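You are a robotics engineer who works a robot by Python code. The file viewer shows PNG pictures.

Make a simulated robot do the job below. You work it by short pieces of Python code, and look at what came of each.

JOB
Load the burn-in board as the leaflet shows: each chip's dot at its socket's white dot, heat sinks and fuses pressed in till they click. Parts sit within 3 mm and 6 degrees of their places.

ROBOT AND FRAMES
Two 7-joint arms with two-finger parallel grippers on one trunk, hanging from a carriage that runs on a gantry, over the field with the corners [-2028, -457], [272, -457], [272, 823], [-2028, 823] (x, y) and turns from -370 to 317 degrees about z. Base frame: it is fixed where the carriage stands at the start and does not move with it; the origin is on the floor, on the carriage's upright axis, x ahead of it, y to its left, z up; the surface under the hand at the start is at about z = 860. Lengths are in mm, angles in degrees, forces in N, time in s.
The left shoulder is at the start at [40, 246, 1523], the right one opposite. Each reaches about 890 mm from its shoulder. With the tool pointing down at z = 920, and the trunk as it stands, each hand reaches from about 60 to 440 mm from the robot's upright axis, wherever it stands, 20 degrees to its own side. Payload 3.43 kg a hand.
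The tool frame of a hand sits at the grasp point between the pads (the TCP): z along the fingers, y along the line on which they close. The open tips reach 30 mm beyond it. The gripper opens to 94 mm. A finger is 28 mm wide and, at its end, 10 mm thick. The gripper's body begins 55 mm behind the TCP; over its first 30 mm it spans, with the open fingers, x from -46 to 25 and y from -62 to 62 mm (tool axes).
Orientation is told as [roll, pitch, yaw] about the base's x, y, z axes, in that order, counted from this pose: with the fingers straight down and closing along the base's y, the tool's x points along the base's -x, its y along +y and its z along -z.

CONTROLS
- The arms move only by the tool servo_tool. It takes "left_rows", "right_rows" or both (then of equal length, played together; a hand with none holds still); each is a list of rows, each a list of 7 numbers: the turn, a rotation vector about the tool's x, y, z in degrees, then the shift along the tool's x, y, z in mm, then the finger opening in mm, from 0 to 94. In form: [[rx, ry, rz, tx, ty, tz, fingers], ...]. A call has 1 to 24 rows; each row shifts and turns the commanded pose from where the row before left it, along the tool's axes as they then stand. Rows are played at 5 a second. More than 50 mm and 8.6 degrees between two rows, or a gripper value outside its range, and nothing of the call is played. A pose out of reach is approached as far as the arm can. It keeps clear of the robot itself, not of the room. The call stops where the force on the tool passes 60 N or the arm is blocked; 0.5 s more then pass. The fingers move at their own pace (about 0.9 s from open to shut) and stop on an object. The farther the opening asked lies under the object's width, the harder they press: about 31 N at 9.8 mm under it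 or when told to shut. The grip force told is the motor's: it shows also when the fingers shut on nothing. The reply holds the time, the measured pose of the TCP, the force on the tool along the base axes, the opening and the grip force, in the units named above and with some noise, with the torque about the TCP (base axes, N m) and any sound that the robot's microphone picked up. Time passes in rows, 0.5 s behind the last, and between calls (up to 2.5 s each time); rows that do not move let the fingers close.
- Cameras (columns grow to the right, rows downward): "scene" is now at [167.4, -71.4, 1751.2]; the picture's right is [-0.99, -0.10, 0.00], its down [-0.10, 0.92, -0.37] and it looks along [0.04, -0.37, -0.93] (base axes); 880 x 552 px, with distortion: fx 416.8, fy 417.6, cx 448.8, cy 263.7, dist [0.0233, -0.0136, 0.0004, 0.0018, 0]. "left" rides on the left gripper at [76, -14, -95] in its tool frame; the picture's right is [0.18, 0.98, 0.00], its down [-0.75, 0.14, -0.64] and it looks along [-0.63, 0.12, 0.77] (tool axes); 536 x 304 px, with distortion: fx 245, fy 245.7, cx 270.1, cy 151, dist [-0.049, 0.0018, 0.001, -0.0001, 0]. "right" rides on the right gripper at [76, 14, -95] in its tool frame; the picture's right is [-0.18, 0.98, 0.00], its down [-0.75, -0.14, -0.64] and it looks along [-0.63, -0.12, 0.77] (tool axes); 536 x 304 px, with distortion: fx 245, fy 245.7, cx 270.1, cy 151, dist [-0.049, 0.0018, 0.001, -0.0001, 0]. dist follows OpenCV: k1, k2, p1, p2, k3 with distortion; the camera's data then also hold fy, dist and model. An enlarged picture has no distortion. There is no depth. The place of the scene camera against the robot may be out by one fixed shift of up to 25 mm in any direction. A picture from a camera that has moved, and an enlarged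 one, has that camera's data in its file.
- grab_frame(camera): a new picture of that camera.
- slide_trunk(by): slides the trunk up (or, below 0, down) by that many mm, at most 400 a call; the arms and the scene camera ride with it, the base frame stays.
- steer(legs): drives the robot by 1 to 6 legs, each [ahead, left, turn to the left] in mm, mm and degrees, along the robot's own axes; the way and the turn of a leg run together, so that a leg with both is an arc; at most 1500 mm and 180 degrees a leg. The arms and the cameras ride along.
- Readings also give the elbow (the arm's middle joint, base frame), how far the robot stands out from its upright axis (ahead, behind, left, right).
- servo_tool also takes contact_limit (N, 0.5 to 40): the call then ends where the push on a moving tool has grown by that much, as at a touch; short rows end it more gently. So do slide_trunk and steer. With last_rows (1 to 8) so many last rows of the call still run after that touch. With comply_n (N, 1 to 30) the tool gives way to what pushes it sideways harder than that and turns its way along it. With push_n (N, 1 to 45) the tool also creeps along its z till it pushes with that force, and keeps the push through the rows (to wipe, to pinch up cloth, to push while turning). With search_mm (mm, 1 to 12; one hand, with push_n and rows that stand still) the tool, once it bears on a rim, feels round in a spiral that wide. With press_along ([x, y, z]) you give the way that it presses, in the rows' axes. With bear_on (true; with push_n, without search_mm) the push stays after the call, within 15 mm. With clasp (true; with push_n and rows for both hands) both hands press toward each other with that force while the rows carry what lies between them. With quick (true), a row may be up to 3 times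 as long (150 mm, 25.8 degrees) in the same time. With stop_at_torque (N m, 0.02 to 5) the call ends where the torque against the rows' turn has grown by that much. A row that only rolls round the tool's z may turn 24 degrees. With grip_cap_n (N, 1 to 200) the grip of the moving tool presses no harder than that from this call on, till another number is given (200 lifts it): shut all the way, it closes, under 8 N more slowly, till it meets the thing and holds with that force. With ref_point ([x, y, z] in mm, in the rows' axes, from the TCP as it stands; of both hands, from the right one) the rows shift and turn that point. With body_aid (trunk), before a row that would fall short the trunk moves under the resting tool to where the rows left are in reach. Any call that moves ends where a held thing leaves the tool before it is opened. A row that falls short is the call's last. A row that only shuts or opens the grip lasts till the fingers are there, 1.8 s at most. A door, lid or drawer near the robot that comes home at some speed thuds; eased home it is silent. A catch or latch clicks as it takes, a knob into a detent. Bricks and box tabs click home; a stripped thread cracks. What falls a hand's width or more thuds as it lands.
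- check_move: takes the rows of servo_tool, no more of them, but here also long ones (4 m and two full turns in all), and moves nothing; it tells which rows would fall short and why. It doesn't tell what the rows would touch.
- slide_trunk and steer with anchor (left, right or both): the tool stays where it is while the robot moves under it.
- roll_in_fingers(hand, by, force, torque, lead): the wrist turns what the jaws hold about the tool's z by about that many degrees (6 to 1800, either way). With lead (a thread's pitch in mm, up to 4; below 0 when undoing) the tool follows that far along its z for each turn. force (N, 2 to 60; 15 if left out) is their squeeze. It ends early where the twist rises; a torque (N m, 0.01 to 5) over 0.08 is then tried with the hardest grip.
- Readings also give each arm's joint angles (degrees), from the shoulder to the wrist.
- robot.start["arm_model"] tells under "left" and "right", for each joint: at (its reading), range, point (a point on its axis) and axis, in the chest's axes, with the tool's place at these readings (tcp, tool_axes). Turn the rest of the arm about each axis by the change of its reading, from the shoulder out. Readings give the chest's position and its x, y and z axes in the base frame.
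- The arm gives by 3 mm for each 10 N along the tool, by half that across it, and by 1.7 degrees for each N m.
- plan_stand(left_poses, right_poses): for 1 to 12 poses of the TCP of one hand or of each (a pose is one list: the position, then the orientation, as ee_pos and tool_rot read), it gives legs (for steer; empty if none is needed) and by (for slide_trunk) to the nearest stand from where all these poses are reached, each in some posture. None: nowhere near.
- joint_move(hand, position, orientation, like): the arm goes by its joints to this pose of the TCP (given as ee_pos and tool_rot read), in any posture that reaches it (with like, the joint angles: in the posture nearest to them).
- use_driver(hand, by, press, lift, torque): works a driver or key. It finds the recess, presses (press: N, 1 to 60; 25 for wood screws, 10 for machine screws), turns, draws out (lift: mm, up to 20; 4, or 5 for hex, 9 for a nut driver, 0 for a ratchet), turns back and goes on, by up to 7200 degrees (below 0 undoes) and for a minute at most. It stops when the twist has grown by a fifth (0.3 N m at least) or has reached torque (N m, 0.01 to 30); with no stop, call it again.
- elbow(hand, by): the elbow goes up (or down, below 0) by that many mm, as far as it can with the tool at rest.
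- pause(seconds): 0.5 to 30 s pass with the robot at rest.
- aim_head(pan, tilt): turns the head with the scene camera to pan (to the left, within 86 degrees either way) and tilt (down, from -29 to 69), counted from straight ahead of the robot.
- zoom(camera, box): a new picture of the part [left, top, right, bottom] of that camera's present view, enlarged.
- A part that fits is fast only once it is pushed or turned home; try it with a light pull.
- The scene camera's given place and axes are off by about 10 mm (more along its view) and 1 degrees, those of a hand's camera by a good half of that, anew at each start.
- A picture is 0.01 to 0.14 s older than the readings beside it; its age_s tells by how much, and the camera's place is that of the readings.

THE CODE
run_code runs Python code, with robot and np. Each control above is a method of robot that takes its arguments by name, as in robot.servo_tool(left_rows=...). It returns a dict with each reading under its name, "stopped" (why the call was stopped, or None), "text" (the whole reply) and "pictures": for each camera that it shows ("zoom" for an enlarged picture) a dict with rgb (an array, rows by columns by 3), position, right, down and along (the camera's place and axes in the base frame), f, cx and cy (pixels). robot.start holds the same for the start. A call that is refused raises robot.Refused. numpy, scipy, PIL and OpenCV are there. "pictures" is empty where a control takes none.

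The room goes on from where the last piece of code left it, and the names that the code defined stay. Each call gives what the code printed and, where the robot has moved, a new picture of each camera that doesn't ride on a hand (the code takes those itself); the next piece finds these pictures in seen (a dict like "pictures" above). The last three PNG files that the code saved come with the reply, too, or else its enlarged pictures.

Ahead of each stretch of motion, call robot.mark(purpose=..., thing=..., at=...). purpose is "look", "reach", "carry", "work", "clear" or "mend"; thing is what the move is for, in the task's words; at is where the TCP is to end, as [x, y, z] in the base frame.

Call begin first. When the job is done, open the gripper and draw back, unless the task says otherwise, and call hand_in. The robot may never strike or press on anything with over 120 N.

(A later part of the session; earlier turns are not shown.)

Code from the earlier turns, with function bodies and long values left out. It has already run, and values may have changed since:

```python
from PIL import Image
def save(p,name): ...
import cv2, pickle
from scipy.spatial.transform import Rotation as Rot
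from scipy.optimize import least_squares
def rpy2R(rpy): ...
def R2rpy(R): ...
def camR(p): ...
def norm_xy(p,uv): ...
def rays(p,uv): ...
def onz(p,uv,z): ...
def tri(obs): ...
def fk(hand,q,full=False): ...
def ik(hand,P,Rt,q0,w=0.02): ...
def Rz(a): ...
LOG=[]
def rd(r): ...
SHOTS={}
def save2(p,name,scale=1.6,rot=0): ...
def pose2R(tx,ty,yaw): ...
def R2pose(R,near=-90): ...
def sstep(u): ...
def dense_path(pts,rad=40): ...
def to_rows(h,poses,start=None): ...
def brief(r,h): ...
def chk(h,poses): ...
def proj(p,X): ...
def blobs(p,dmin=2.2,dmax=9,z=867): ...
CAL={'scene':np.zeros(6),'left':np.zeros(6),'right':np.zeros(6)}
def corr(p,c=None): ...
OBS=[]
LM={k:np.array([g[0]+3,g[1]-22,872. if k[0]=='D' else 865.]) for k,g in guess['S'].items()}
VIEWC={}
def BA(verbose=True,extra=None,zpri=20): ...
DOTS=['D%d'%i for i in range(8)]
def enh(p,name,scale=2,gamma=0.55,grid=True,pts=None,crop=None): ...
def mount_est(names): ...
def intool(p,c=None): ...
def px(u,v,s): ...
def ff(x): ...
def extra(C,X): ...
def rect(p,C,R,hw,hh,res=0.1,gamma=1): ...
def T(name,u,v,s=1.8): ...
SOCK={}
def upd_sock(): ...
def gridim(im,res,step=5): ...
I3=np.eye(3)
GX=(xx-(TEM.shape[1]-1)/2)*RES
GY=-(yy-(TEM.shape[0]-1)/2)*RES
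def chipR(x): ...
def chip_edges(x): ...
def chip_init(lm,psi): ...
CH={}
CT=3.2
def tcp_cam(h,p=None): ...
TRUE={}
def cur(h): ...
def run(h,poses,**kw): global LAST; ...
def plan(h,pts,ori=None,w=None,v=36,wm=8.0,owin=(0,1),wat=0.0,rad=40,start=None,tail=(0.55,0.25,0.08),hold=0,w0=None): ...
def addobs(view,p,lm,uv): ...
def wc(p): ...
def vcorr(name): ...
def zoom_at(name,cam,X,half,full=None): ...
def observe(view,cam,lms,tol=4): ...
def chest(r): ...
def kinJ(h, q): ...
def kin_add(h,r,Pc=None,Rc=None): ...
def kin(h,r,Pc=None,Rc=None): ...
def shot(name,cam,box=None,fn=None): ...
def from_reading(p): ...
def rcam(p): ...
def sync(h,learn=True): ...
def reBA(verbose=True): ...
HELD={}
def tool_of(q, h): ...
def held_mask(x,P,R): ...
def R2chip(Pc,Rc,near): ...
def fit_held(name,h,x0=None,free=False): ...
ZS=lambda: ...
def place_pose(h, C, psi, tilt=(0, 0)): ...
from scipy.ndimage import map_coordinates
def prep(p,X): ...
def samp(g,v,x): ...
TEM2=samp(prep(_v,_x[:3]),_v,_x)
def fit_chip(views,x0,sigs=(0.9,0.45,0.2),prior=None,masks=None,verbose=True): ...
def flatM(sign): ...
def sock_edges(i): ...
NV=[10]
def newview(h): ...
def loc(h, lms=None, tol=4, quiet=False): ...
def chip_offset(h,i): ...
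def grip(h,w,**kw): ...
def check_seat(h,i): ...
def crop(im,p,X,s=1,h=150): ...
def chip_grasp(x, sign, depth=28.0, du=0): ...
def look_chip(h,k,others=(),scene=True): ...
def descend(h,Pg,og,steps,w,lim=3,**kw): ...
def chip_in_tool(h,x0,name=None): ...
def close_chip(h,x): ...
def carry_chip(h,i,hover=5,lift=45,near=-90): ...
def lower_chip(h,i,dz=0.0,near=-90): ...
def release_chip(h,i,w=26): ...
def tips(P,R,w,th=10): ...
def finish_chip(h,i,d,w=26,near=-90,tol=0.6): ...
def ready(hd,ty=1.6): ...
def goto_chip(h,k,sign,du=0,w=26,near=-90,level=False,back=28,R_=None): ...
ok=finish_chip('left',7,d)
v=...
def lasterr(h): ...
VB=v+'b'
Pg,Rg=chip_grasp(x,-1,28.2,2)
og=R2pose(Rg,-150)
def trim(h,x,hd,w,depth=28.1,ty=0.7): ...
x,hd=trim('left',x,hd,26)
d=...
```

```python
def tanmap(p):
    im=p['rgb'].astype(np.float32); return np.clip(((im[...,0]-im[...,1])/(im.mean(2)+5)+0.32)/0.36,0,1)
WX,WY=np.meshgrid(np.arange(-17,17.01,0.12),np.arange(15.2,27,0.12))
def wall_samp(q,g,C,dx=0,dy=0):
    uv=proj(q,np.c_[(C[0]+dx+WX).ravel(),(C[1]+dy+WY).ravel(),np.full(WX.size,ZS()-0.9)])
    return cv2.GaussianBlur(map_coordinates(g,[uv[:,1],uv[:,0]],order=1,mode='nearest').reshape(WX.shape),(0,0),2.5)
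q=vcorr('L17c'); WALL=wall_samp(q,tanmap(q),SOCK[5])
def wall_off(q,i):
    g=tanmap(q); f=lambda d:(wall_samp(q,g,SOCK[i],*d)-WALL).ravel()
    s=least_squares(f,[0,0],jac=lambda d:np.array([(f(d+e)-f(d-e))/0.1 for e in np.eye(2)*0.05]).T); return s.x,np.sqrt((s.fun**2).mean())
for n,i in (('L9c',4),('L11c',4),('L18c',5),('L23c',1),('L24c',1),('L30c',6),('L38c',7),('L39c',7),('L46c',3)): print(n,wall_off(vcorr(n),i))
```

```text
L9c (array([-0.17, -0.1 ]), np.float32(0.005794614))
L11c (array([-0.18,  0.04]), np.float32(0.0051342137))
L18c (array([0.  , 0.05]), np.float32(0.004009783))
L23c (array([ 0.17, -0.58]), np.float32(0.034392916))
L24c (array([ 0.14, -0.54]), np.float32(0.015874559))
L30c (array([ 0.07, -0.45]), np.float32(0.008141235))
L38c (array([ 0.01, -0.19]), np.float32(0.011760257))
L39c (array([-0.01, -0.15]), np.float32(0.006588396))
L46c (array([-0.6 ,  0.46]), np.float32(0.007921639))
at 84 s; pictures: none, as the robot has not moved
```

```python
CURS=[None]
def loc(h,lms=None,tol=4,quiet=False,extra_obs=None):
    v=newview(h); full=wc(shot(v,h)); ob=[]
    for lm in (lms or DOTS):
        uv=proj(full,LM[lm])[0]
        if uv[1]>196+((uv[0]-90)*0.11 if h=='left' else (446-uv[0])*0.11): continue
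        p=zoom_at(v+'_'+lm,h,LM[lm],28,full)
        if p is None: continue
        q=wc(p); bs=[(np.linalg.norm(X-LM[lm]),c) for c,d,X in blobs(q,z=LM[lm][2]) if d>4.5]
        if bs and min(b[0] for b in bs)<tol:
            c=min(bs,key=lambda b:b[0])[1]; addobs(v,p,lm,c); ob.append((lm,LM[lm],OBS[-1][3],0.0007))
    i=CURS[0]
    if i is not None and abs(cur(h)[2][2]+90)<10 and h=='left':
        Xw=np.array([SOCK[i][0],SOCK[i][1]+17.6,ZS()-0.9]); p=zoom_at(v+'w',h,Xw-[0,12,0],42,full); q=wc(p); d,e=wall_off(q,i)
        if e<0.05: ob.append(('wall',Xw,norm_xy(q,proj(q,Xw+[d[0],d[1],0]))[0],0.0005))
    if ob:
        g=rcam(SHOTS[v]); Pg,Rg=g['position'],camR(g); X=np.array([o[1] for o in ob]); N=np.array([o[2] for o in ob]); sg=np.array([o[3] for o in ob])[:,None]
        def f(x):
            c=CAL[h]+x; Y=Rot.from_rotvec(np.radians(c[:3])).inv().apply((X-Pg)@Rg-c[3:])
            return np.r_[((Y[:,:2]/Y[:,2:]-N)/sg).ravel(),x/[.07,.07,.07,.5,.5,.5]]
        s=least_squares(f,np.zeros(6),loss='soft_l1',f_scale=2); VIEWC[v]=s.x
        P,R=tool_of(vcorr(v),h)
        if not quiet: print(v,[o[0] for o in ob],'res',np.abs(s.fun[:-6]).max().round(1),'shift',P-TRUE[h][0],'->',P)
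        TRUE[h]=(P,R)
    else: print(v,'no dots')
    return v
def lower_chip(h,i,dz=0.3,near=-90):
    S=SOCK[i]; psi=90 if i>3 else -90
    Pt,Rt=place_pose(h,[S[0],S[1],ZS()+CT+dz],psi); ot=R2pose(Rt,near); P,R,o=cur(h); g=P[2]-Pt[2]
    Pt=Pt+0.25*lasterr(h)*[1,1,0]
    ps=[(Pt+[0,0,g*f],ot,0.) for f in ((0.5,0.15,0) if g>2 else (0,))]
    r=run(h,ps,**(dict(contact_limit=3) if g>2 else {})); v=loc(h); d=chip_offset(h,i)
    zoom_at(v+'c',h,[S[0],S[1],ZS()],42); enh(vcorr(v+'c'),'z3.png',2,pts=sock_edges(i)[:2]); return d
CURS[0]=3; sync('left'); loc('left'); chip_offset('left',3)
d=lower_chip('left',3); ok=finish_chip('left',3,d); CURS[0]=None
xb,e=fit_chip([vcorr(VB)],CH['Cb'])
enh(vcorr(VB),'z2.png',2,pts=chip_edges(xb))
```

```text
L47 ['D1', 'D2', 'wall'] res 2.2 shift [ 0.71 -0.14 -0.09] -> [ -54.22 -308.39  920.4 ]
offset to socket 3 [ 1.65  1.51  4.29  0.33  0.02 -0.14]
t=85.2 left pos=[-55.6, -310.1, 916.4] rot=[0.5, 0.7, -90.4] F=[0.3, 0.2, -1.2] M=[0.0, -0.02, 0.01] w=16.6 g=10.7 q=[7, -8, -49, 70, -4, -82, 55] stop=None {"left joints allow a turn about the tool's z of": [360.0, -40.0]}
   true [ -56.4  -310.42  916.62] [  0.7   -0.52 -90.45] err [-0.77 -1.07  0.21] [ 0.31 -0.03 -0.33]
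L48 ['D1', 'wall'] res 1.1 shift [ 0.25 -0.22  0.23] -> [ -56.15 -310.64  916.86]
offset to socket 3 [-0.3  -0.74  0.74  0.31  0.05 -0.15]
t=85.5 left pos=[-55.5, -310.0, 916.4] rot=[0.5, 0.7, -90.4] F=[-0.1, 0.4, 0.6] M=[0.0, 0.01, -0.01] w=16.6 g=11.3 q=[7, -8, -49, 70, -4, -82, 55] stop=None {"left joints allow a turn about the tool's z of": [360.0, -40.0]}
   true [ -56.66 -310.62  917.07] [  0.68  -0.5  -90.45] err [-0.78 -0.65  0.21] [-0.01 -0.06 -0.19]
L49 ['D1', 'wall'] res 1.2 shift [ 0.6   0.12 -0.14] -> [ -56.06 -310.5   916.93]
offset to socket 3 [-0.22 -0.61  0.82  0.31  0.07 -0.15]
t=86.0 left pos=[-56.4, -309.5, 916.6] rot=[0.5, 0.7, -90.5] F=[0.3, -0.4, -0.1] M=[0.0, 0.0, 0.0] w=16.6 g=11.1 q=[7, -8, -49, 70, -4, -82, 55] stop=None {"left joints allow a turn about the tool's z of": [360.0, -40.0]}
   true [ -57.1  -309.72  916.49] [  0.69  -0.51 -90.47] err [-1.24  0.24  0.08] [-0.   -0.1  -0.21]
L50 ['D1', 'wall'] res 1.1 shift [0.03 0.38 0.26] -> [ -57.08 -309.34  916.75]
offset to socket 3 [-1.23  0.57  0.64  0.32  0.06 -0.14]
t=86.4 left pos=[-56.2, -309.0, 916.3] rot=[0.4, 0.8, -90.5] F=[-0.8, 2.0, 2.3] M=[0.01, 0.04, 0.0] w=16.6 g=11.5 q=[7, -8, -49, 70, -4, -82, 55] stop=None {"left joints allow a turn about the tool's z of": [360.0, -40.0]}
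   true [ -56.78 -310.38  916.42] [  0.75  -0.42 -90.47] err [-0.81 -0.54 -0.33] [ 0.04  0.01 -0.22]
L51 ['D1', 'wall'] res 1.1 shift [0.26 0.24 0.05] -> [ -56.52 -310.14  916.47]
offset to socket 3 [-0.71 -0.21  0.36  0.38  0.14 -0.17]
not released
chip [ 390.53 -461.93  866.65   -0.9    -0.57  -90.55] err [0.04]
at 86 s; pictures: scene, z3.png, z2.png
```

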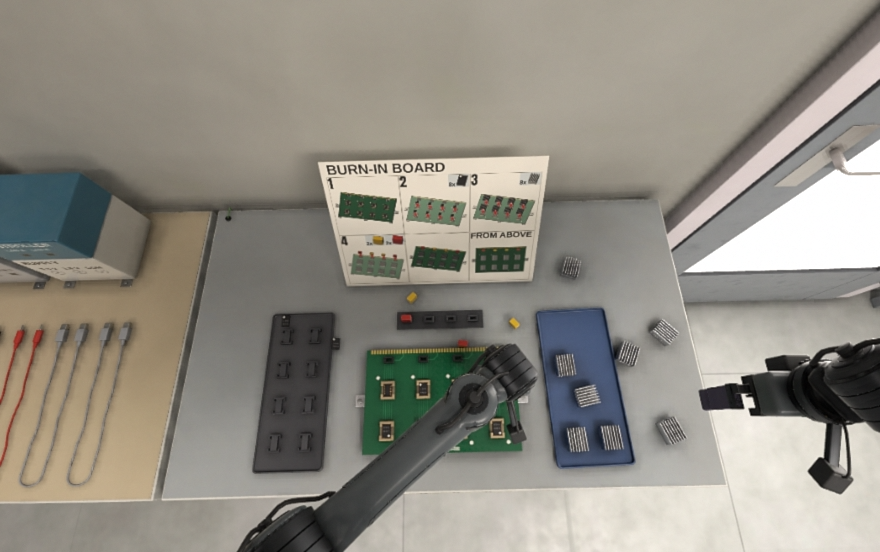

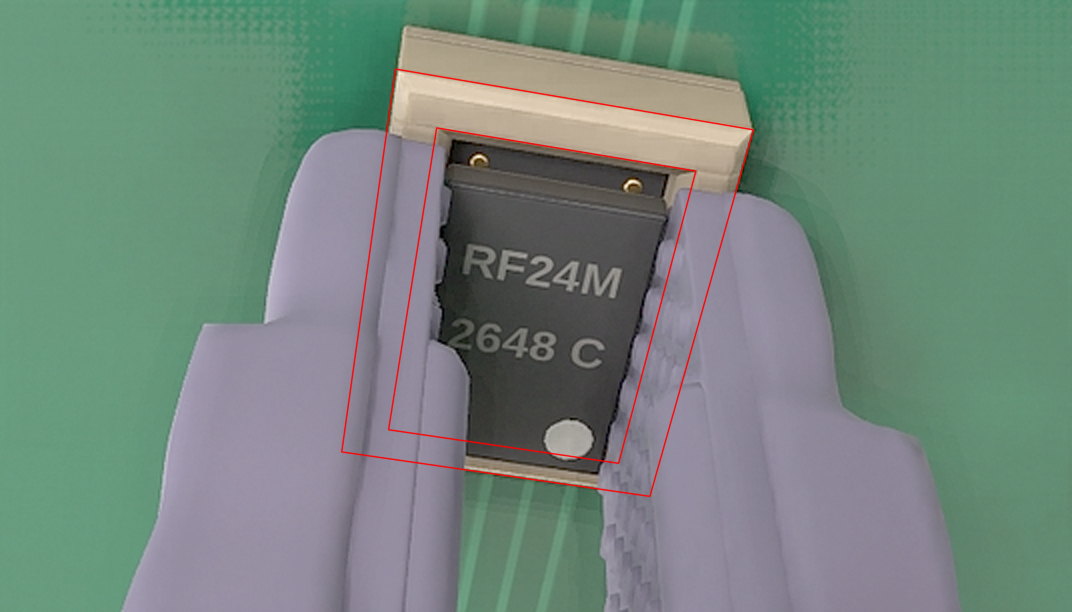

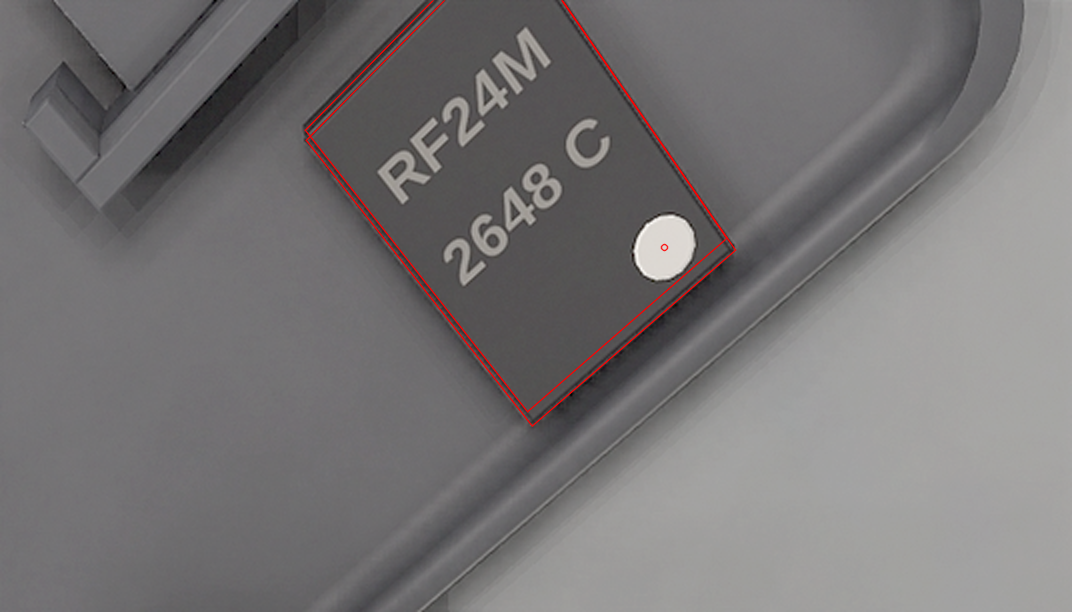

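```python
CURS[0]=3; release_chip('left',3); CURS[0]=None
CH['Cb']=xb
ims=[gridim(rect(vcorr(n),np.r_[xb[:2],z],I3,32,24,0.1,0.55),0.1) for n,z in ((VB,867),('S5Cb',867),(VB,873),('S5Cb',873))]
Image.fromarray(np.vstack([np.hstack(ims[:2]),np.hstack(ims[2:])])).save('z2.png')
```

```text
t=87.4 left pos=[-55.7, -308.5, 916.0] rot=[0.3, 0.1, -90.5] F=[-0.8, -0.4, -0.2] M=[0.01, -0.01, 0.01] w=26.5 g=0.3 q=[7, -7, -50, 71, -4, -81, 55] stop=None {'left_mean force': [-0.11, 0.26, 0.69], 'right_mean force': [-0.01, -0.04, -0.07], "left joints allow a turn about the tool's z of": [360.0, -40.0]}
   true [ -56.12 -309.3   915.7 ] [  0.22  -0.4  -90.48] err [ 0.4   0.84 -0.77] [-0.55 -0.05 -0.2 ]
L52 ['wall'] res 0.1 shift [ 0.1  -0.61  0.33] -> [ -56.03 -309.9   916.03]
chip [ -55.37 -309.99  883.94   -0.57   -0.04  -89.81] err [0.07]
seat 3 [ 0.2  -0.48 -0.13 -0.57 -0.04  0.19]
at 87 s; pictures: scene, z1.png, z2.png
```

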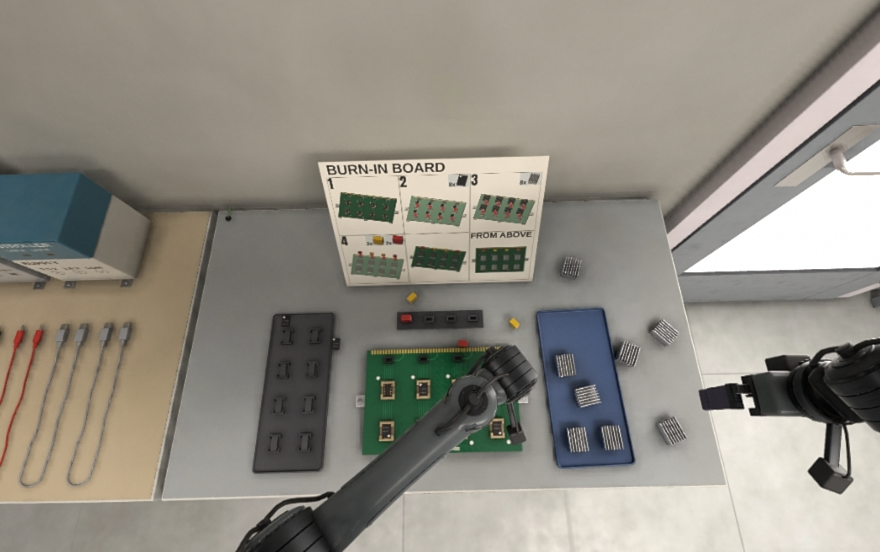

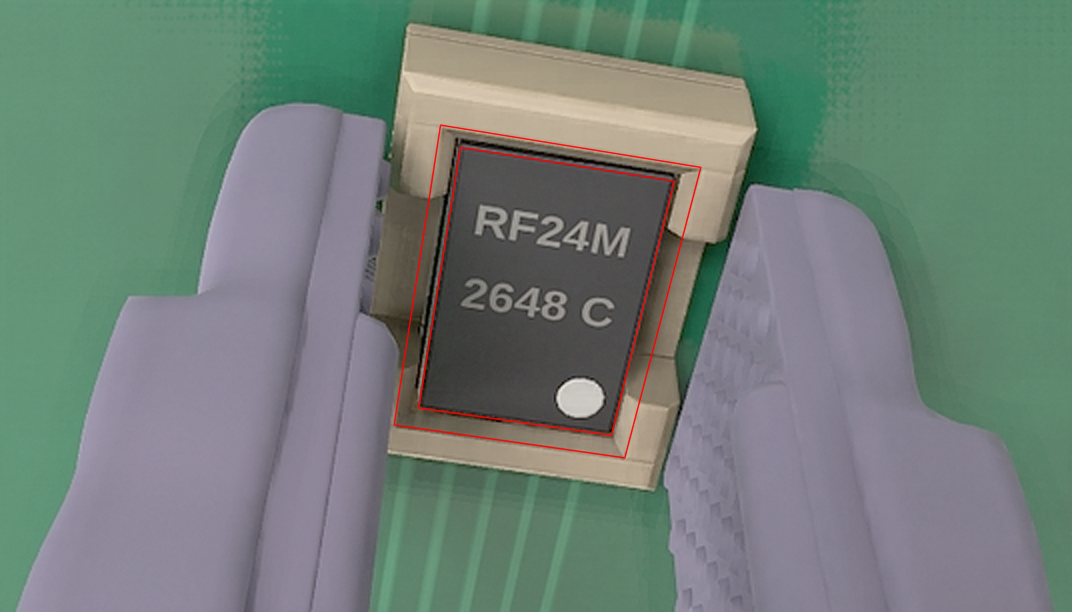

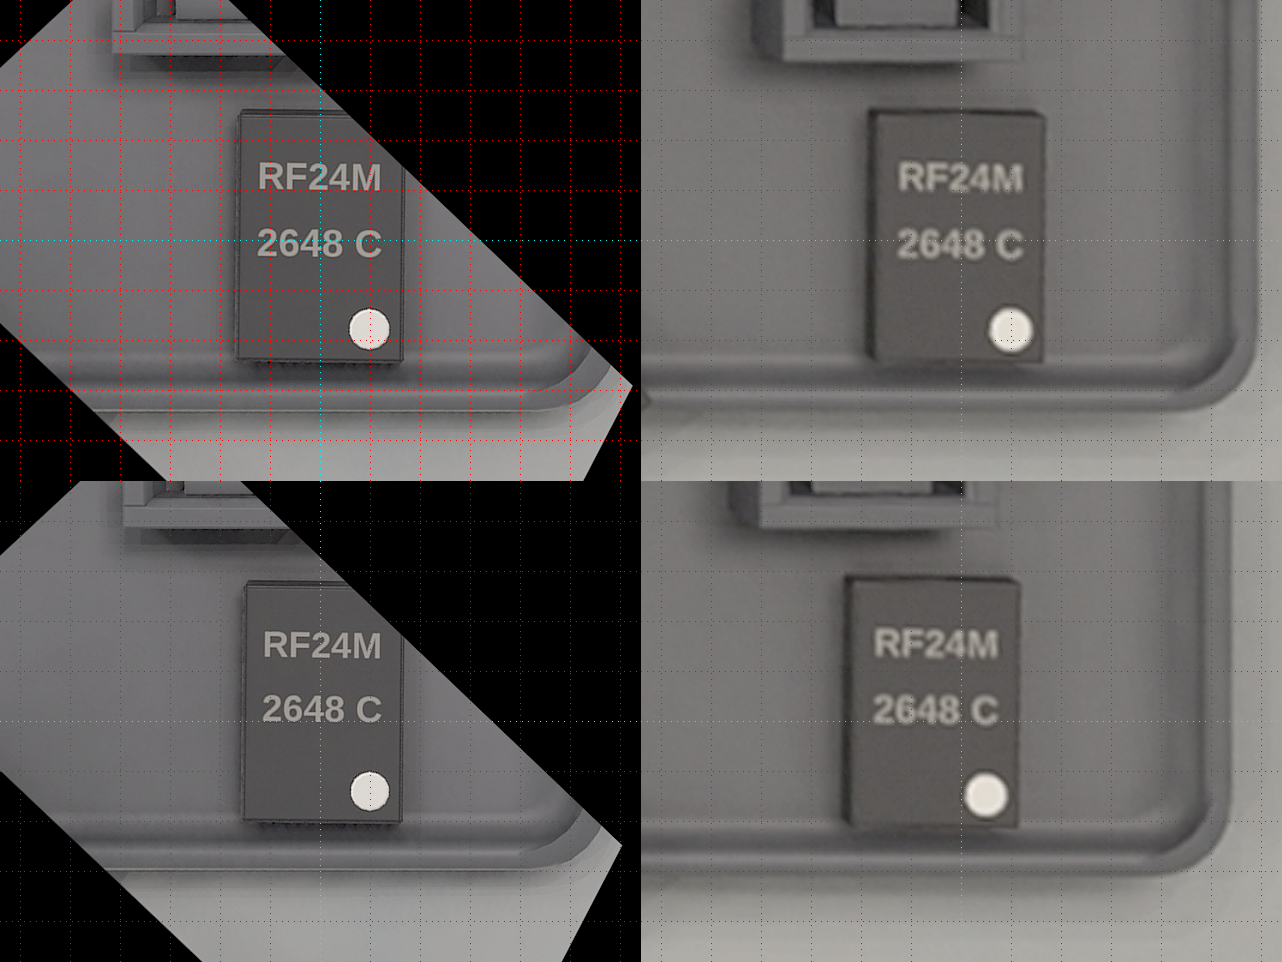

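```python
v,x,e=goto_chip('left','Cb',-1,du=-3.2,level=True,near=-90,back=15,w=23)
P,R,o=cur('left'); print('in tool',R.T@(x[:3]-P))
```

```text
every row is in reach
15 [  0.     0.   -90.55]
t=90.8 left pos=[392.2, -457.2, 909.4] rot=[0.3, 0.3, -90.7] F=[0.0, -0.5, 1.2] M=[0.03, 0.0, 0.0] w=23.1 g=0.0 q=[9, 8, 13, 69, -29, -78, 15] stop=None {"left joints allow a turn about the tool's z of": [310.0, -330.0]}
   true [ 391.51 -457.37  909.8 ] [  0.27  -0.29 -90.64] err [0.95 1.36 0.04] [ 0.27 -0.29 -0.09]
chip [ 390.87 -461.96  867.11   -0.47    0.04  -90.73] err [0.06]
moved by [ 0.34 -0.02  0.45  0.43  0.61 -0.18]
in tool [-4.8  -0.81 42.66]
at 91 s; pictures: scene, z2.png, l.png
```

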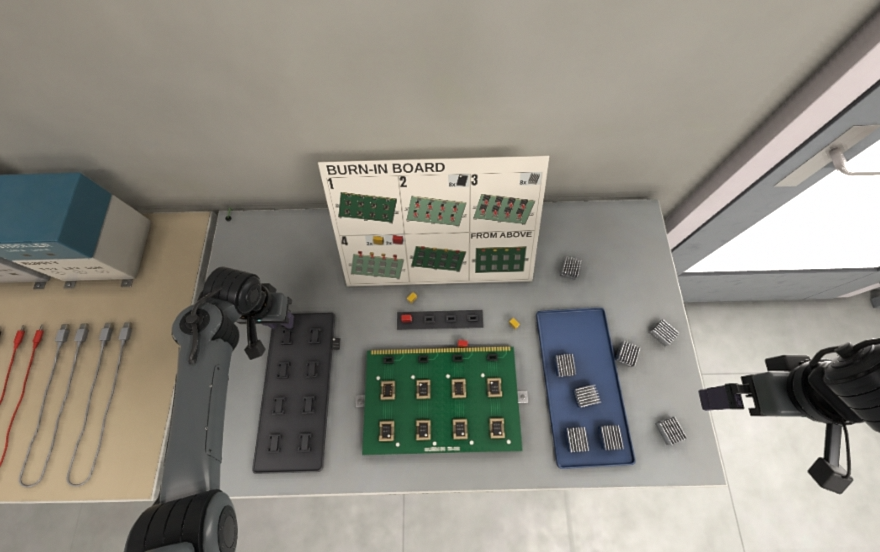

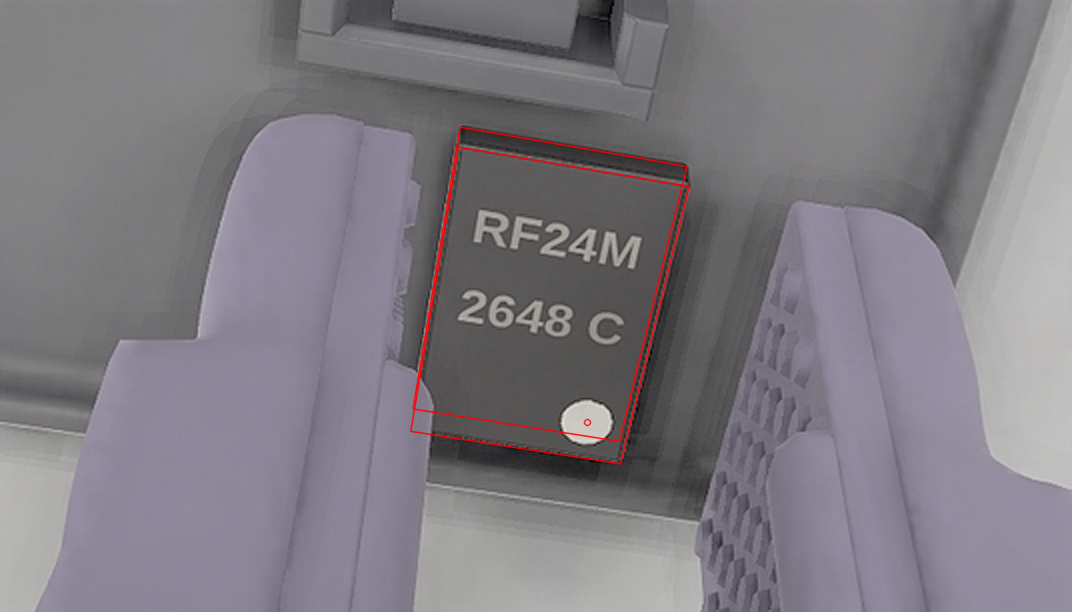

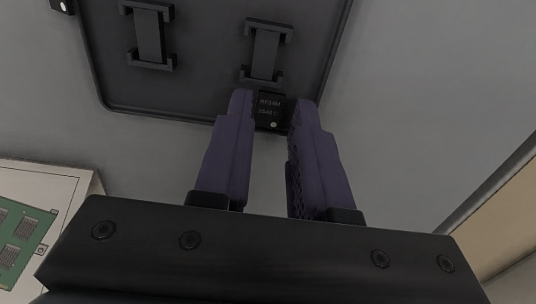

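```python
x[3:5]=0; CH['Cb']=x
Pg,Rg=chip_grasp(x,-1,28.1,-3.2); og=R2pose(Rg,-90)
r=descend('left',Pg+0.4*lasterr('left'),og,(11,7.5,4.5,2,0.6,0),23)
x,hd=chip_in_tool('left',x,'z1.png')
x,hd=trim('left',x,hd,23,ty=1.5)
def finish_chip(h,i,d,w=26,tol=0.85):
    for k in range(3):
        if np.abs(d[:2]).max()<tol and abs(d[5])<1.2 and d[2]<1.8: release_chip(h,i,w); CURS[0]=None; return True
        if k==2: break
        P,R,o=cur(h); o2=o.copy(); o2[2]-=d[5] if abs(d[5])>0.6 else 0
        r=run(h,[(P-[d[0]*0.8,d[1]*0.8,(d[2]-0.5) if d[2]>1.0 else 0],o2,0.)]); v=loc(h); d=chip_offset(h,i)
    print('not released'); return False
if ready(hd) and close_chip('left',x):
    CURS[0]=2
    d=carry_chip('left',2,hover=3.5)
    d=lower_chip('left',2)
```

```text
t=92.4 left pos=[390.0, -459.8, 894.9] rot=[-0.1, -0.1, -90.5] F=[-0.2, 0.5, 0.6] M=[-0.03, 0.05, -0.01] w=23.1 g=0.1 q=[10, 9, 12, 66, -28, -75, 15] stop=None {"left joints allow a turn about the tool's z of": [310.0, -330.0]}
   true [ 390.63 -458.46  894.52] [ -0.03   0.04 -90.52] err [-0.66 -0.25 -0.7 ] [-0.03  0.04  0.21]
chip [ 390.69 -461.53  866.42   -0.67   -0.04  -90.61] err [0.06]
in tool [-3.05  0.11 28.11] normal [ 0.01 -0.   -1.  ] u [-1.   -0.   -0.01]
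ready
t=93.6 left pos=[389.7, -459.9, 895.0] rot=[-0.1, -0.1, -90.5] F=[-0.2, 0.3, -0.8] M=[0.02, -0.03, 0.03] w=16.3 g=10.8 q=[10, 9, 12, 66, -27, -75, 15] stop=None {'left_mean force': [0.02, 0.14, 0.02], 'right_mean force': [0.02, 0.08, 0.08], "left joints allow a turn about the tool's z of": [310.0, -330.0]}
   true [ 389.88 -458.52  894.39] [ -0.04   0.06 -90.5 ] err [-0.75 -0.06 -0.13] [-0.01  0.02  0.03]
chip [ 389.87 -461.51  866.34   -0.59   -0.01  -90.61] err [0.13]
in tool [-2.97  0.04 28.05] normal [ 0.01 -0.   -1.  ] u [-1.   -0.   -0.01]
held
t=96.9 left pos=[15.6, -305.9, 919.2] rot=[0.0, 0.4, -90.0] F=[-0.8, 0.0, 0.6] M=[0.02, -0.02, 0.04] w=16.3 g=11.0 q=[0, 0, -43, 83, -7, -84, 52] stop=None {"left joints allow a turn about the tool's z of": [360.0, -130.0]}
   true [  15.41 -306.53  919.48] [  0.43  -0.09 -90.  ] err [-1.    0.34 -0.57] [-0.12 -0.17 -0.12]
L56 ['D0', 'D1', 'D3', 'wall'] res 3.5 shift [ 0.52 -0.18 -0.08] -> [  15.93 -306.71  919.39]
chip [  15.5  -309.34  891.29   -0.07   -0.14  -90.11] err [0.07]
in tool [-3.02  0.05 28.17] normal [ 0.01 -0.   -1.  ] u [-1.   -0.   -0.01]
offset to socket 2 [-0.4   0.07  2.73 -0.02 -0.12  0.01]
t=98.0 left pos=[17.1, -308.0, 918.6] rot=[0.0, 0.4, -90.0] F=[-0.1, -0.2, -0.1] M=[0.0, 0.02, 0.01] w=16.3 g=10.9 q=[0, 0, -43, 83, -7, -83, 52] stop=None {"left joints allow a turn about the tool's z of": [360.0, -120.0]}
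   true [  16.98 -307.21  917.84] [  0.39  -0.1  -90.01] err [ 0.84 -0.51  0.88] [-0.11 -0.15 -0.11]
L57 ['D3', 'wall'] res 2.3 shift [-0.1  -0.04 -0.28] -> [  16.88 -307.25  917.56]
offset to socket 2 [ 0.57 -0.5   0.91 -0.07 -0.18 -0.19]
at 98 s; pictures: scene, z1.png, z2.png, z3.png
```

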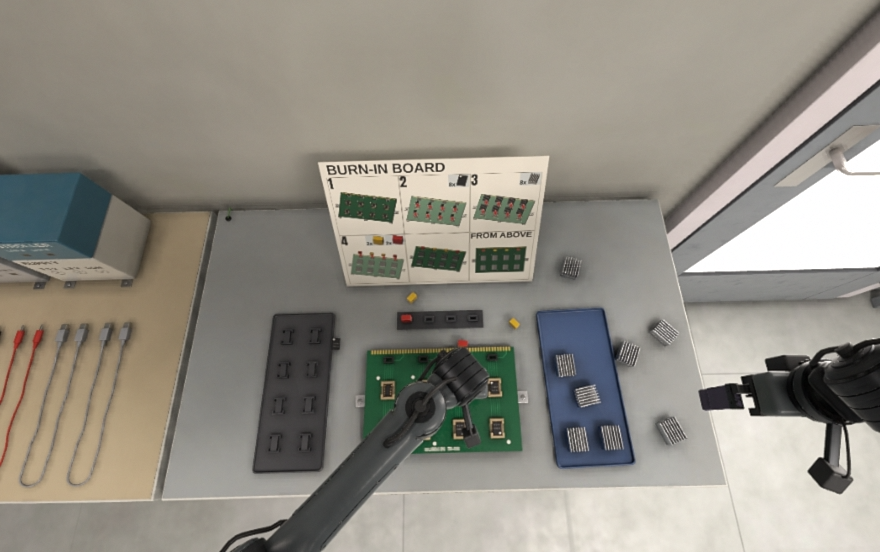

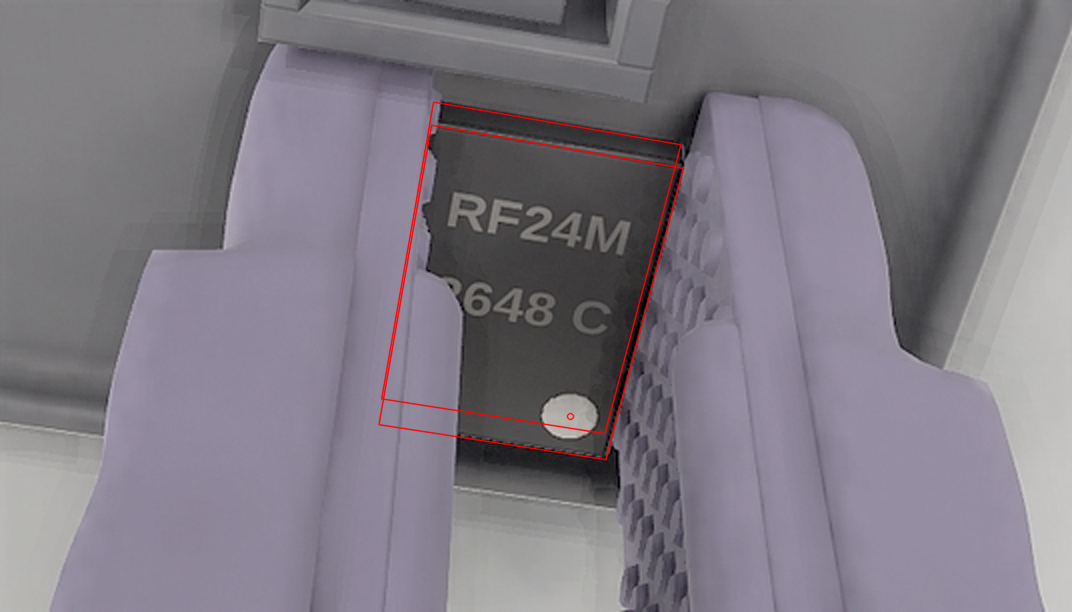

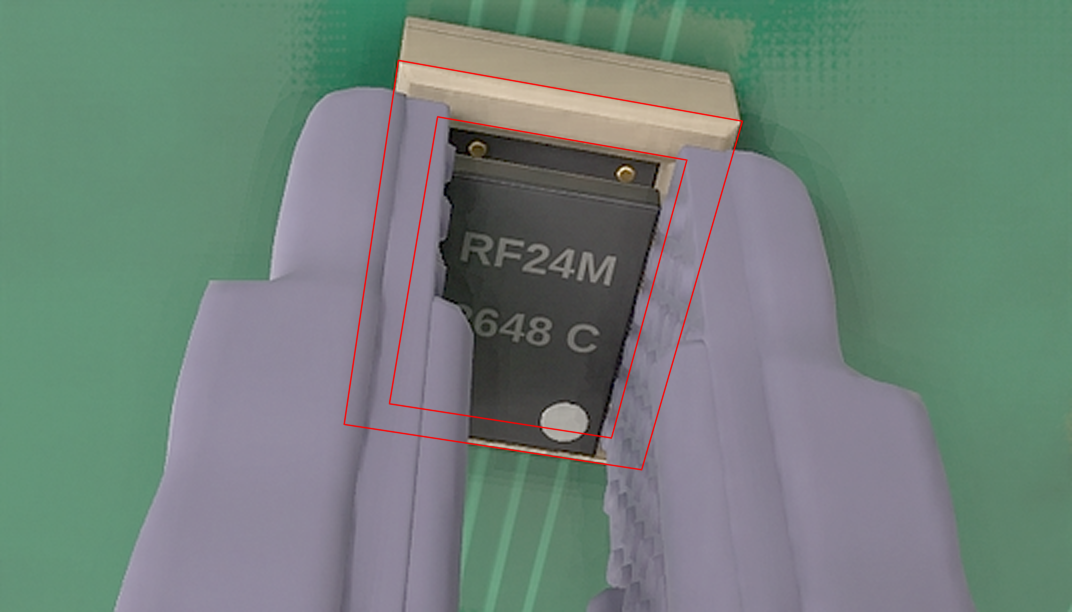

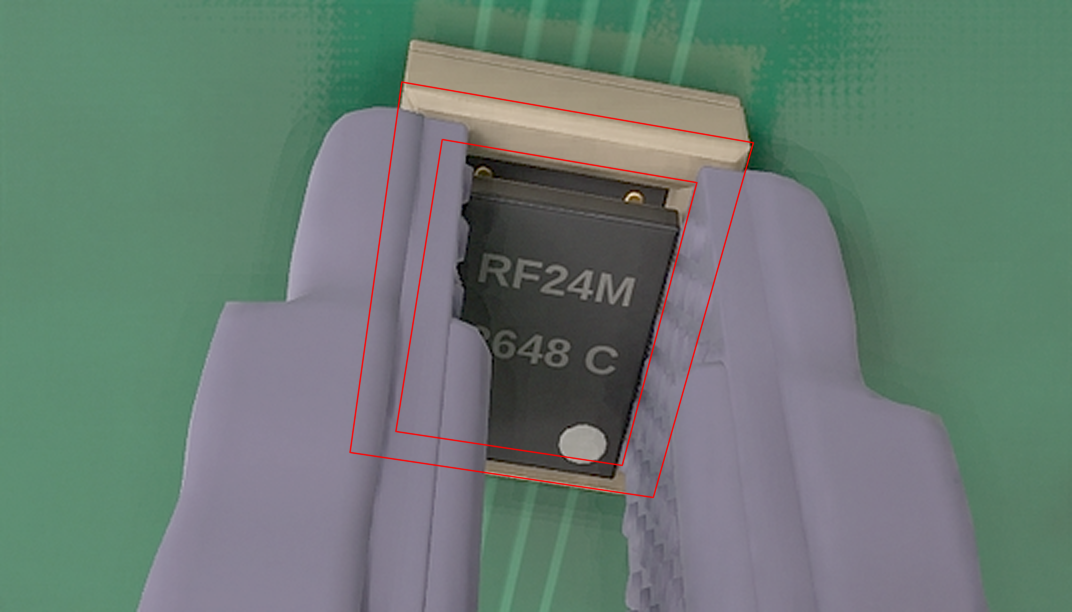

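```python
ok=finish_chip('left',2,d)
ME=np.diag([-1.,1,-1])
def end_grasp(x,depth=28.2,dx=7.5):
    Rc=chipR(x); R=Rc@ME.T; return x[:3]+R[:,0]*dx-R[:,2]*depth,R
zoom_at('S6Cd','scene',CH['Cd'][:3],40); xd,e=fit_chip([vcorr('S6Cd'),vcorr('L2_d'),vcorr('L1_a')],CH['Cd']); CH['Cd']=xd
Pg,Rg=end_grasp(xd); print(Pg,R2pose(Rg,-180)); print(tips(Pg,Rg,32)[:,:4])
print('camera',Pg+Rg@[76,-14,-95],'body low edge',Pg+Rg@[-46,0,-55],'wrist',Pg+Rg@[0,0,-190])
if ok:
    v,x,e=goto_chip('left','Cd',0,w=32,near=-180,back=24,R_=(Pg,Rg))
```

```text
t=98.8 left pos=[17.3, -308.0, 919.0] rot=[-0.5, 0.4, -89.9] F=[-0.4, 0.6, 0.3] M=[0.0, -0.01, 0.01] w=26.3 g=0.0 q=[0, 0, -42, 83, -7, -83, 51] stop=None {'left_mean force': [0.05, -0.44, -0.16], 'right_mean force': [-0.27, 0.12, 0.12], "left joints allow a turn about the tool's z of": [360.0, -120.0]}
   true [  16.79 -307.18  918.35] [  0.41   0.45 -89.95] err [-0.09  0.07  0.79] [-0.02  0.58  0.13]
L58 ['D3', 'wall'] res 2.3 shift [ 0.22  0.03 -0.31] -> [  17.01 -307.15  918.04]
chip [  16.65 -309.67  883.97   -0.59    0.03  -90.1 ] err [0.07]
seat 2 [ 0.23 -0.1  -0.1  -0.59  0.03 -0.1 ]
chip [ 276.72 -409.99  866.04   -0.84  -29.47  -90.2 ] err [0.32 0.2  0.22]
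[ 269.38 -409.59  894.27] [  -0.84  -29.47 -180.2 ]
[[[ 296.73 -394.02  874.33]
  [ 296.79 -384.02  874.2 ]
  [ 272.42 -384.03  860.43]
  [ 272.35 -394.03  860.55]]

 [[ 296.51 -426.02  874.72]
  [ 296.45 -436.01  874.85]
  [ 272.07 -436.02  861.07]
  [ 272.14 -426.02  860.95]]]
camera [ 288.89 -394.24 1014.19] body low edge [ 202.27 -408.83  919.51] wrist [ 175.89 -406.93 1059.66]
every row is in reach
16 [  -0.84  -29.47 -180.2 ]
t=102.4 left pos=[258.2, -408.9, 917.2] rot=[0.6, 29.7, -180.0] F=[-0.5, 0.6, -0.7] M=[0.01, 0.01, -0.04] w=32.4 g=0.0 q=[18, 16, -38, 70, -52, -92, -5] stop=None {"left joints allow a turn about the tool's z of": [250.0, -300.0]}
   true [ 258.34 -409.44  917.36] [  -0.6   -29.71 -180.11] err [ 0.77 -0.19  2.19] [ 0.24 -0.24  0.09]
chip [ 277.54 -409.77  867.32   -0.31  -29.55  -90.09] err [0.05]
moved by [ 0.81  0.22  1.29  0.53 -0.07  0.11]
at 102 s; pictures: scene, z1.png, z2.png, l.png
```

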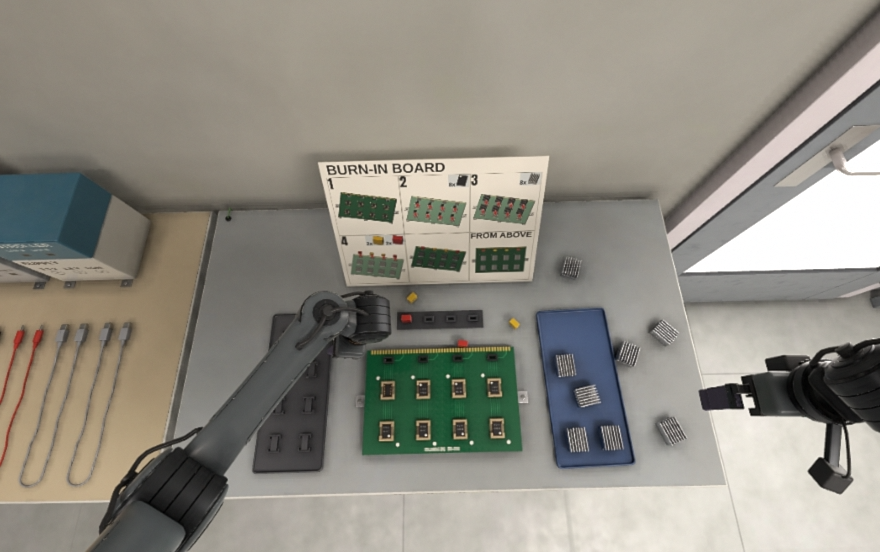

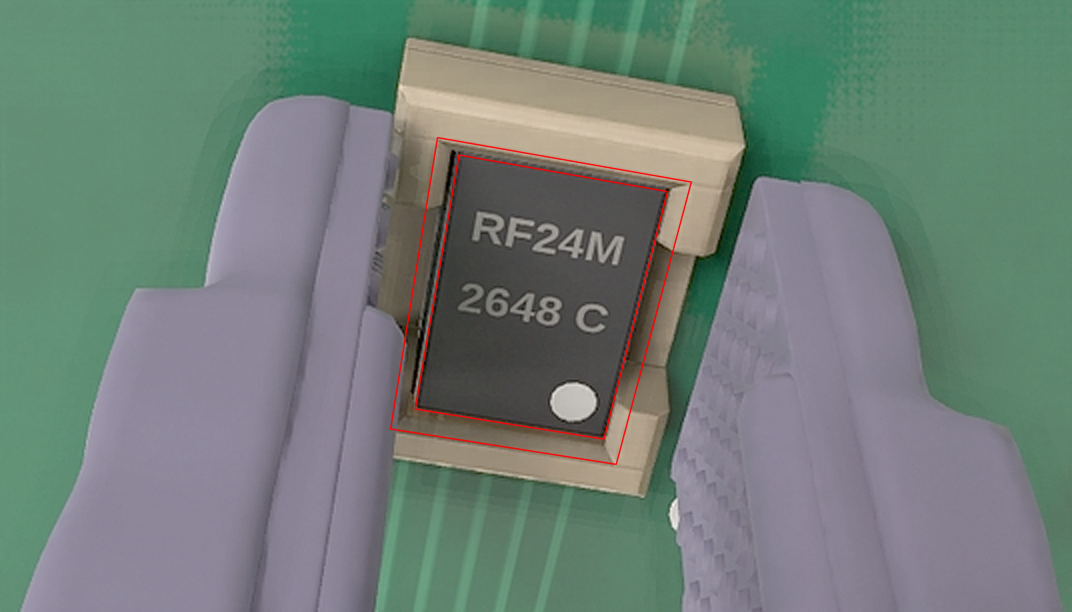

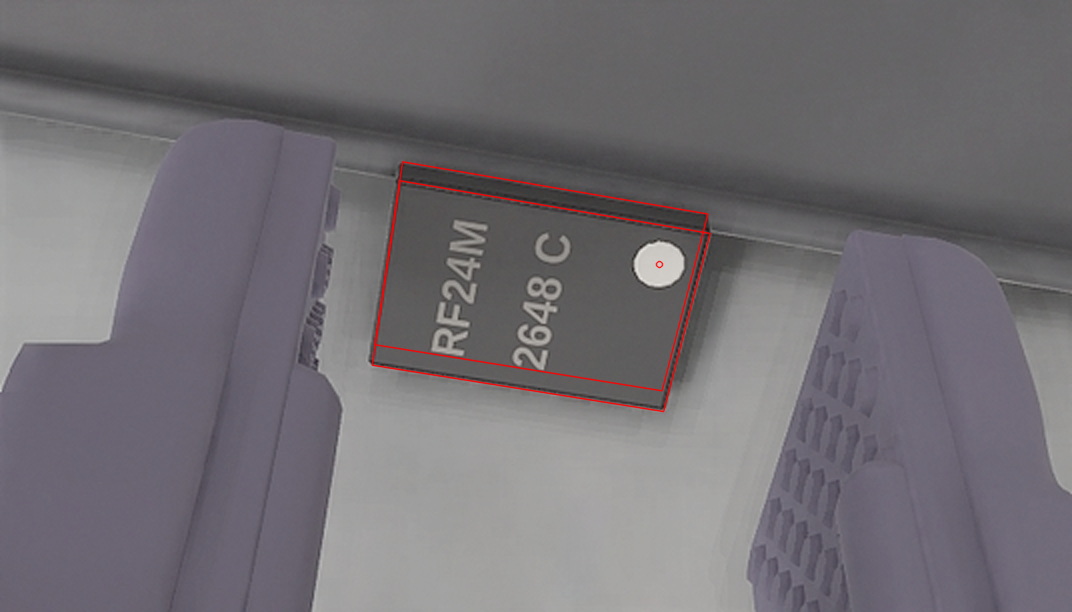

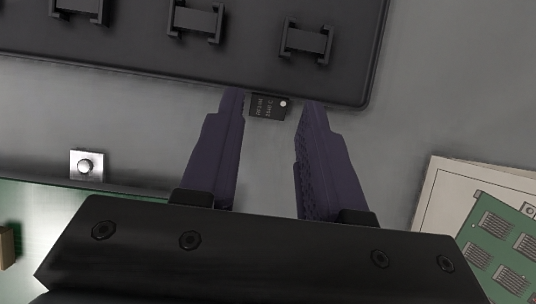

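```python
HW=[12.2]
def held_mask(x,P,R):
    Rc=chipR(x); X=((x[:3]+GX[...,None]*Rc[:,0]+GY[...,None]*Rc[:,1])-P)@R
    return ~(((X[...,1]<-(HW[0]-4.36))&(X[...,0]<1.0))|(X[...,1]<-(HW[0]-1.06)))
def close_chip(h,x):
    r=grip(h,0,grip_cap_n=12); x,hd=chip_in_tool(h,x,'z1.png'); HELD[h]=hd
    ok=-1.7<r[h+'_width']-2*HW[0]<0.9; print('held' if ok else 'NOT HELD'); return ok
CH['Cd']=x
Pg,Rg=end_grasp(x,28.2,8.2); og=R2pose(Rg,-180)
r=descend('left',Pg+0.4*lasterr('left'),og,(20,15,10,6.5,3.8,1.8,0.6,0),32)
x,hd=chip_in_tool('left',x,'z1.png')
x,hd=trim('left',x,hd,32,ty=1.5)
ok=ready(hd) and close_chip('left',x)
```

```text
t=104.5 left pos=[270.7, -408.9, 895.3] rot=[0.5, 29.7, -180.0] F=[0.2, 0.3, 0.5] M=[-0.04, 0.03, 0.01] w=32.4 g=0.1 q=[20, 18, -44, 66, -49, -86, -4] stop=None {"left joints allow a turn about the tool's z of": [240.0, -310.0]}
   true [ 271.32 -408.54  894.9 ] [  -0.52  -29.71 -180.06] err [ 0.24  1.16 -1.88] [-0.21 -0.17  0.03]
chip [ 277.75 -409.67  867.06   -0.16  -29.48  -90.1 ] err [0.05]
in tool [-8.21  0.88 27.38] normal [ 0.    0.01 -1.  ] u [-0.    1.    0.01]
ready
t=105.4 left pos=[270.7, -408.6, 895.3] rot=[0.6, 29.7, -180.0] F=[0.4, -0.5, 0.1] M=[0.03, 0.01, 0.0] w=24.4 g=12.2 q=[20, 18, -44, 66, -49, -86, -4] stop=None {'left_mean force': [-0.14, -0.04, 0.0], 'right_mean force': [-0.1, -0.12, 0.28], "left joints allow a turn about the tool's z of": [240.0, -310.0]}
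   true [ 270.94 -407.88  894.71] [  -0.56  -29.69 -180.09] err [-0.37  0.66 -0.19] [-0.04  0.03 -0.03]
chip [ 277.39 -408.35  866.59   -1.57  -36.29  -88.83] err [0.48]
in tool [-8.32  0.2  27.62] normal [-0.11 -0.02 -0.99] u [ 0.02  1.   -0.02]
held
at 105 s; pictures: scene, z1.png
```

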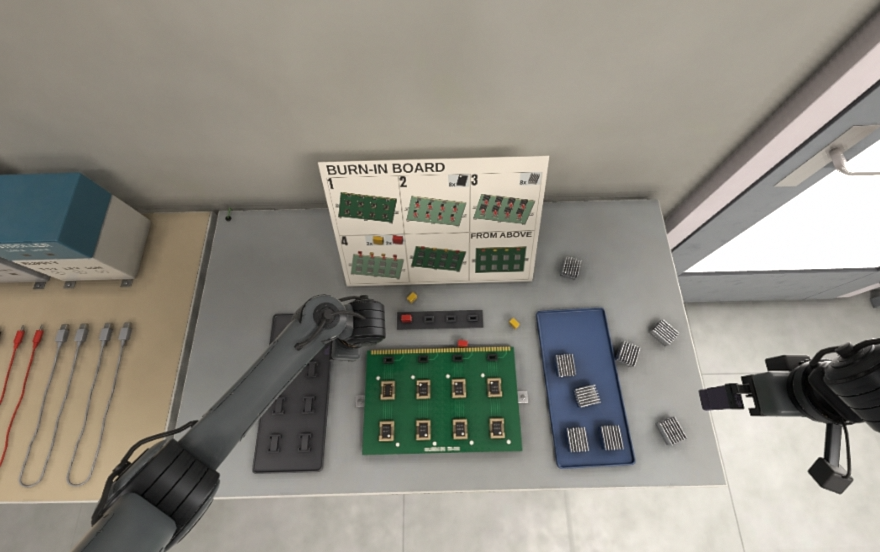

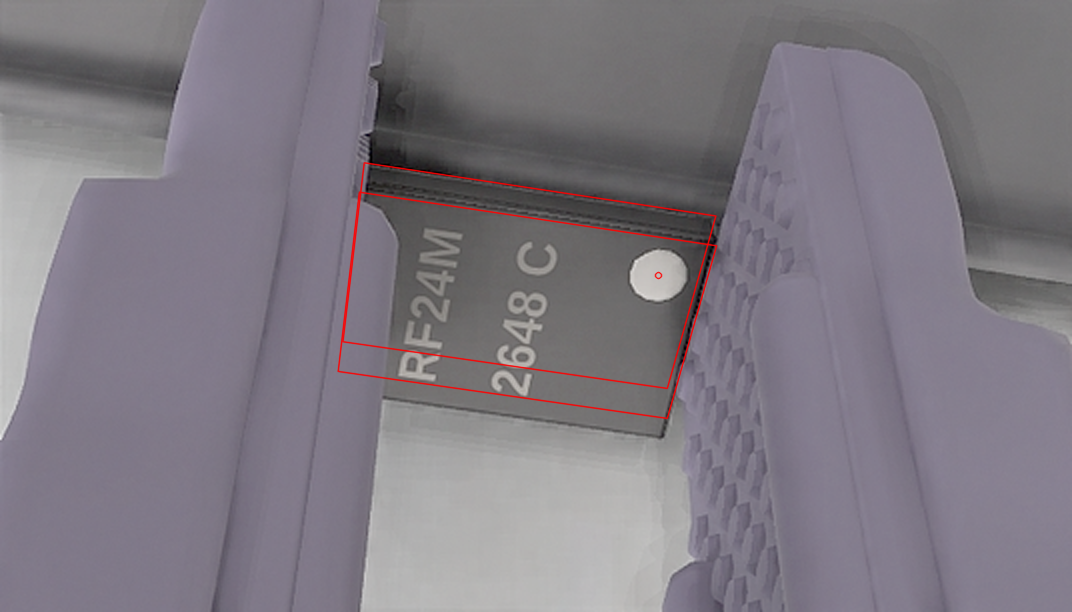

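```python
v='L%d'%NV[0]; q=wc(SHOTS[v+'c']); P,R=tool_of(q,'left')
x0=R2chip(P+R@[-8.21,0,27.5],R@ME,-90)
x,e=fit_chip([q],x0,masks=[held_mask(x0,P,R)],sigs=(0.3,0.2))
print(R.T@(x[:3]-P),R.T@chipR(x))
enh(q,'z1.png',2,pts=chip_edges(x))
g=prep(q,x[:3]); Image.fromarray(np.uint8(255*np.hstack([samp(g,q,x)*held_mask(x0,P,R),TEM2]))).resize((774,579)).save('z2.png')
```

```text
chip [ 276.93 -408.26  867.29    0.14  -24.27  -90.02] err [0.14]
[-8.39  0.13 26.79] [[-1.   -0.    0.09]
 [-0.    1.    0.01]
 [-0.09  0.01 -1.  ]]
at 105 s; pictures: z1.png, z2.png
```

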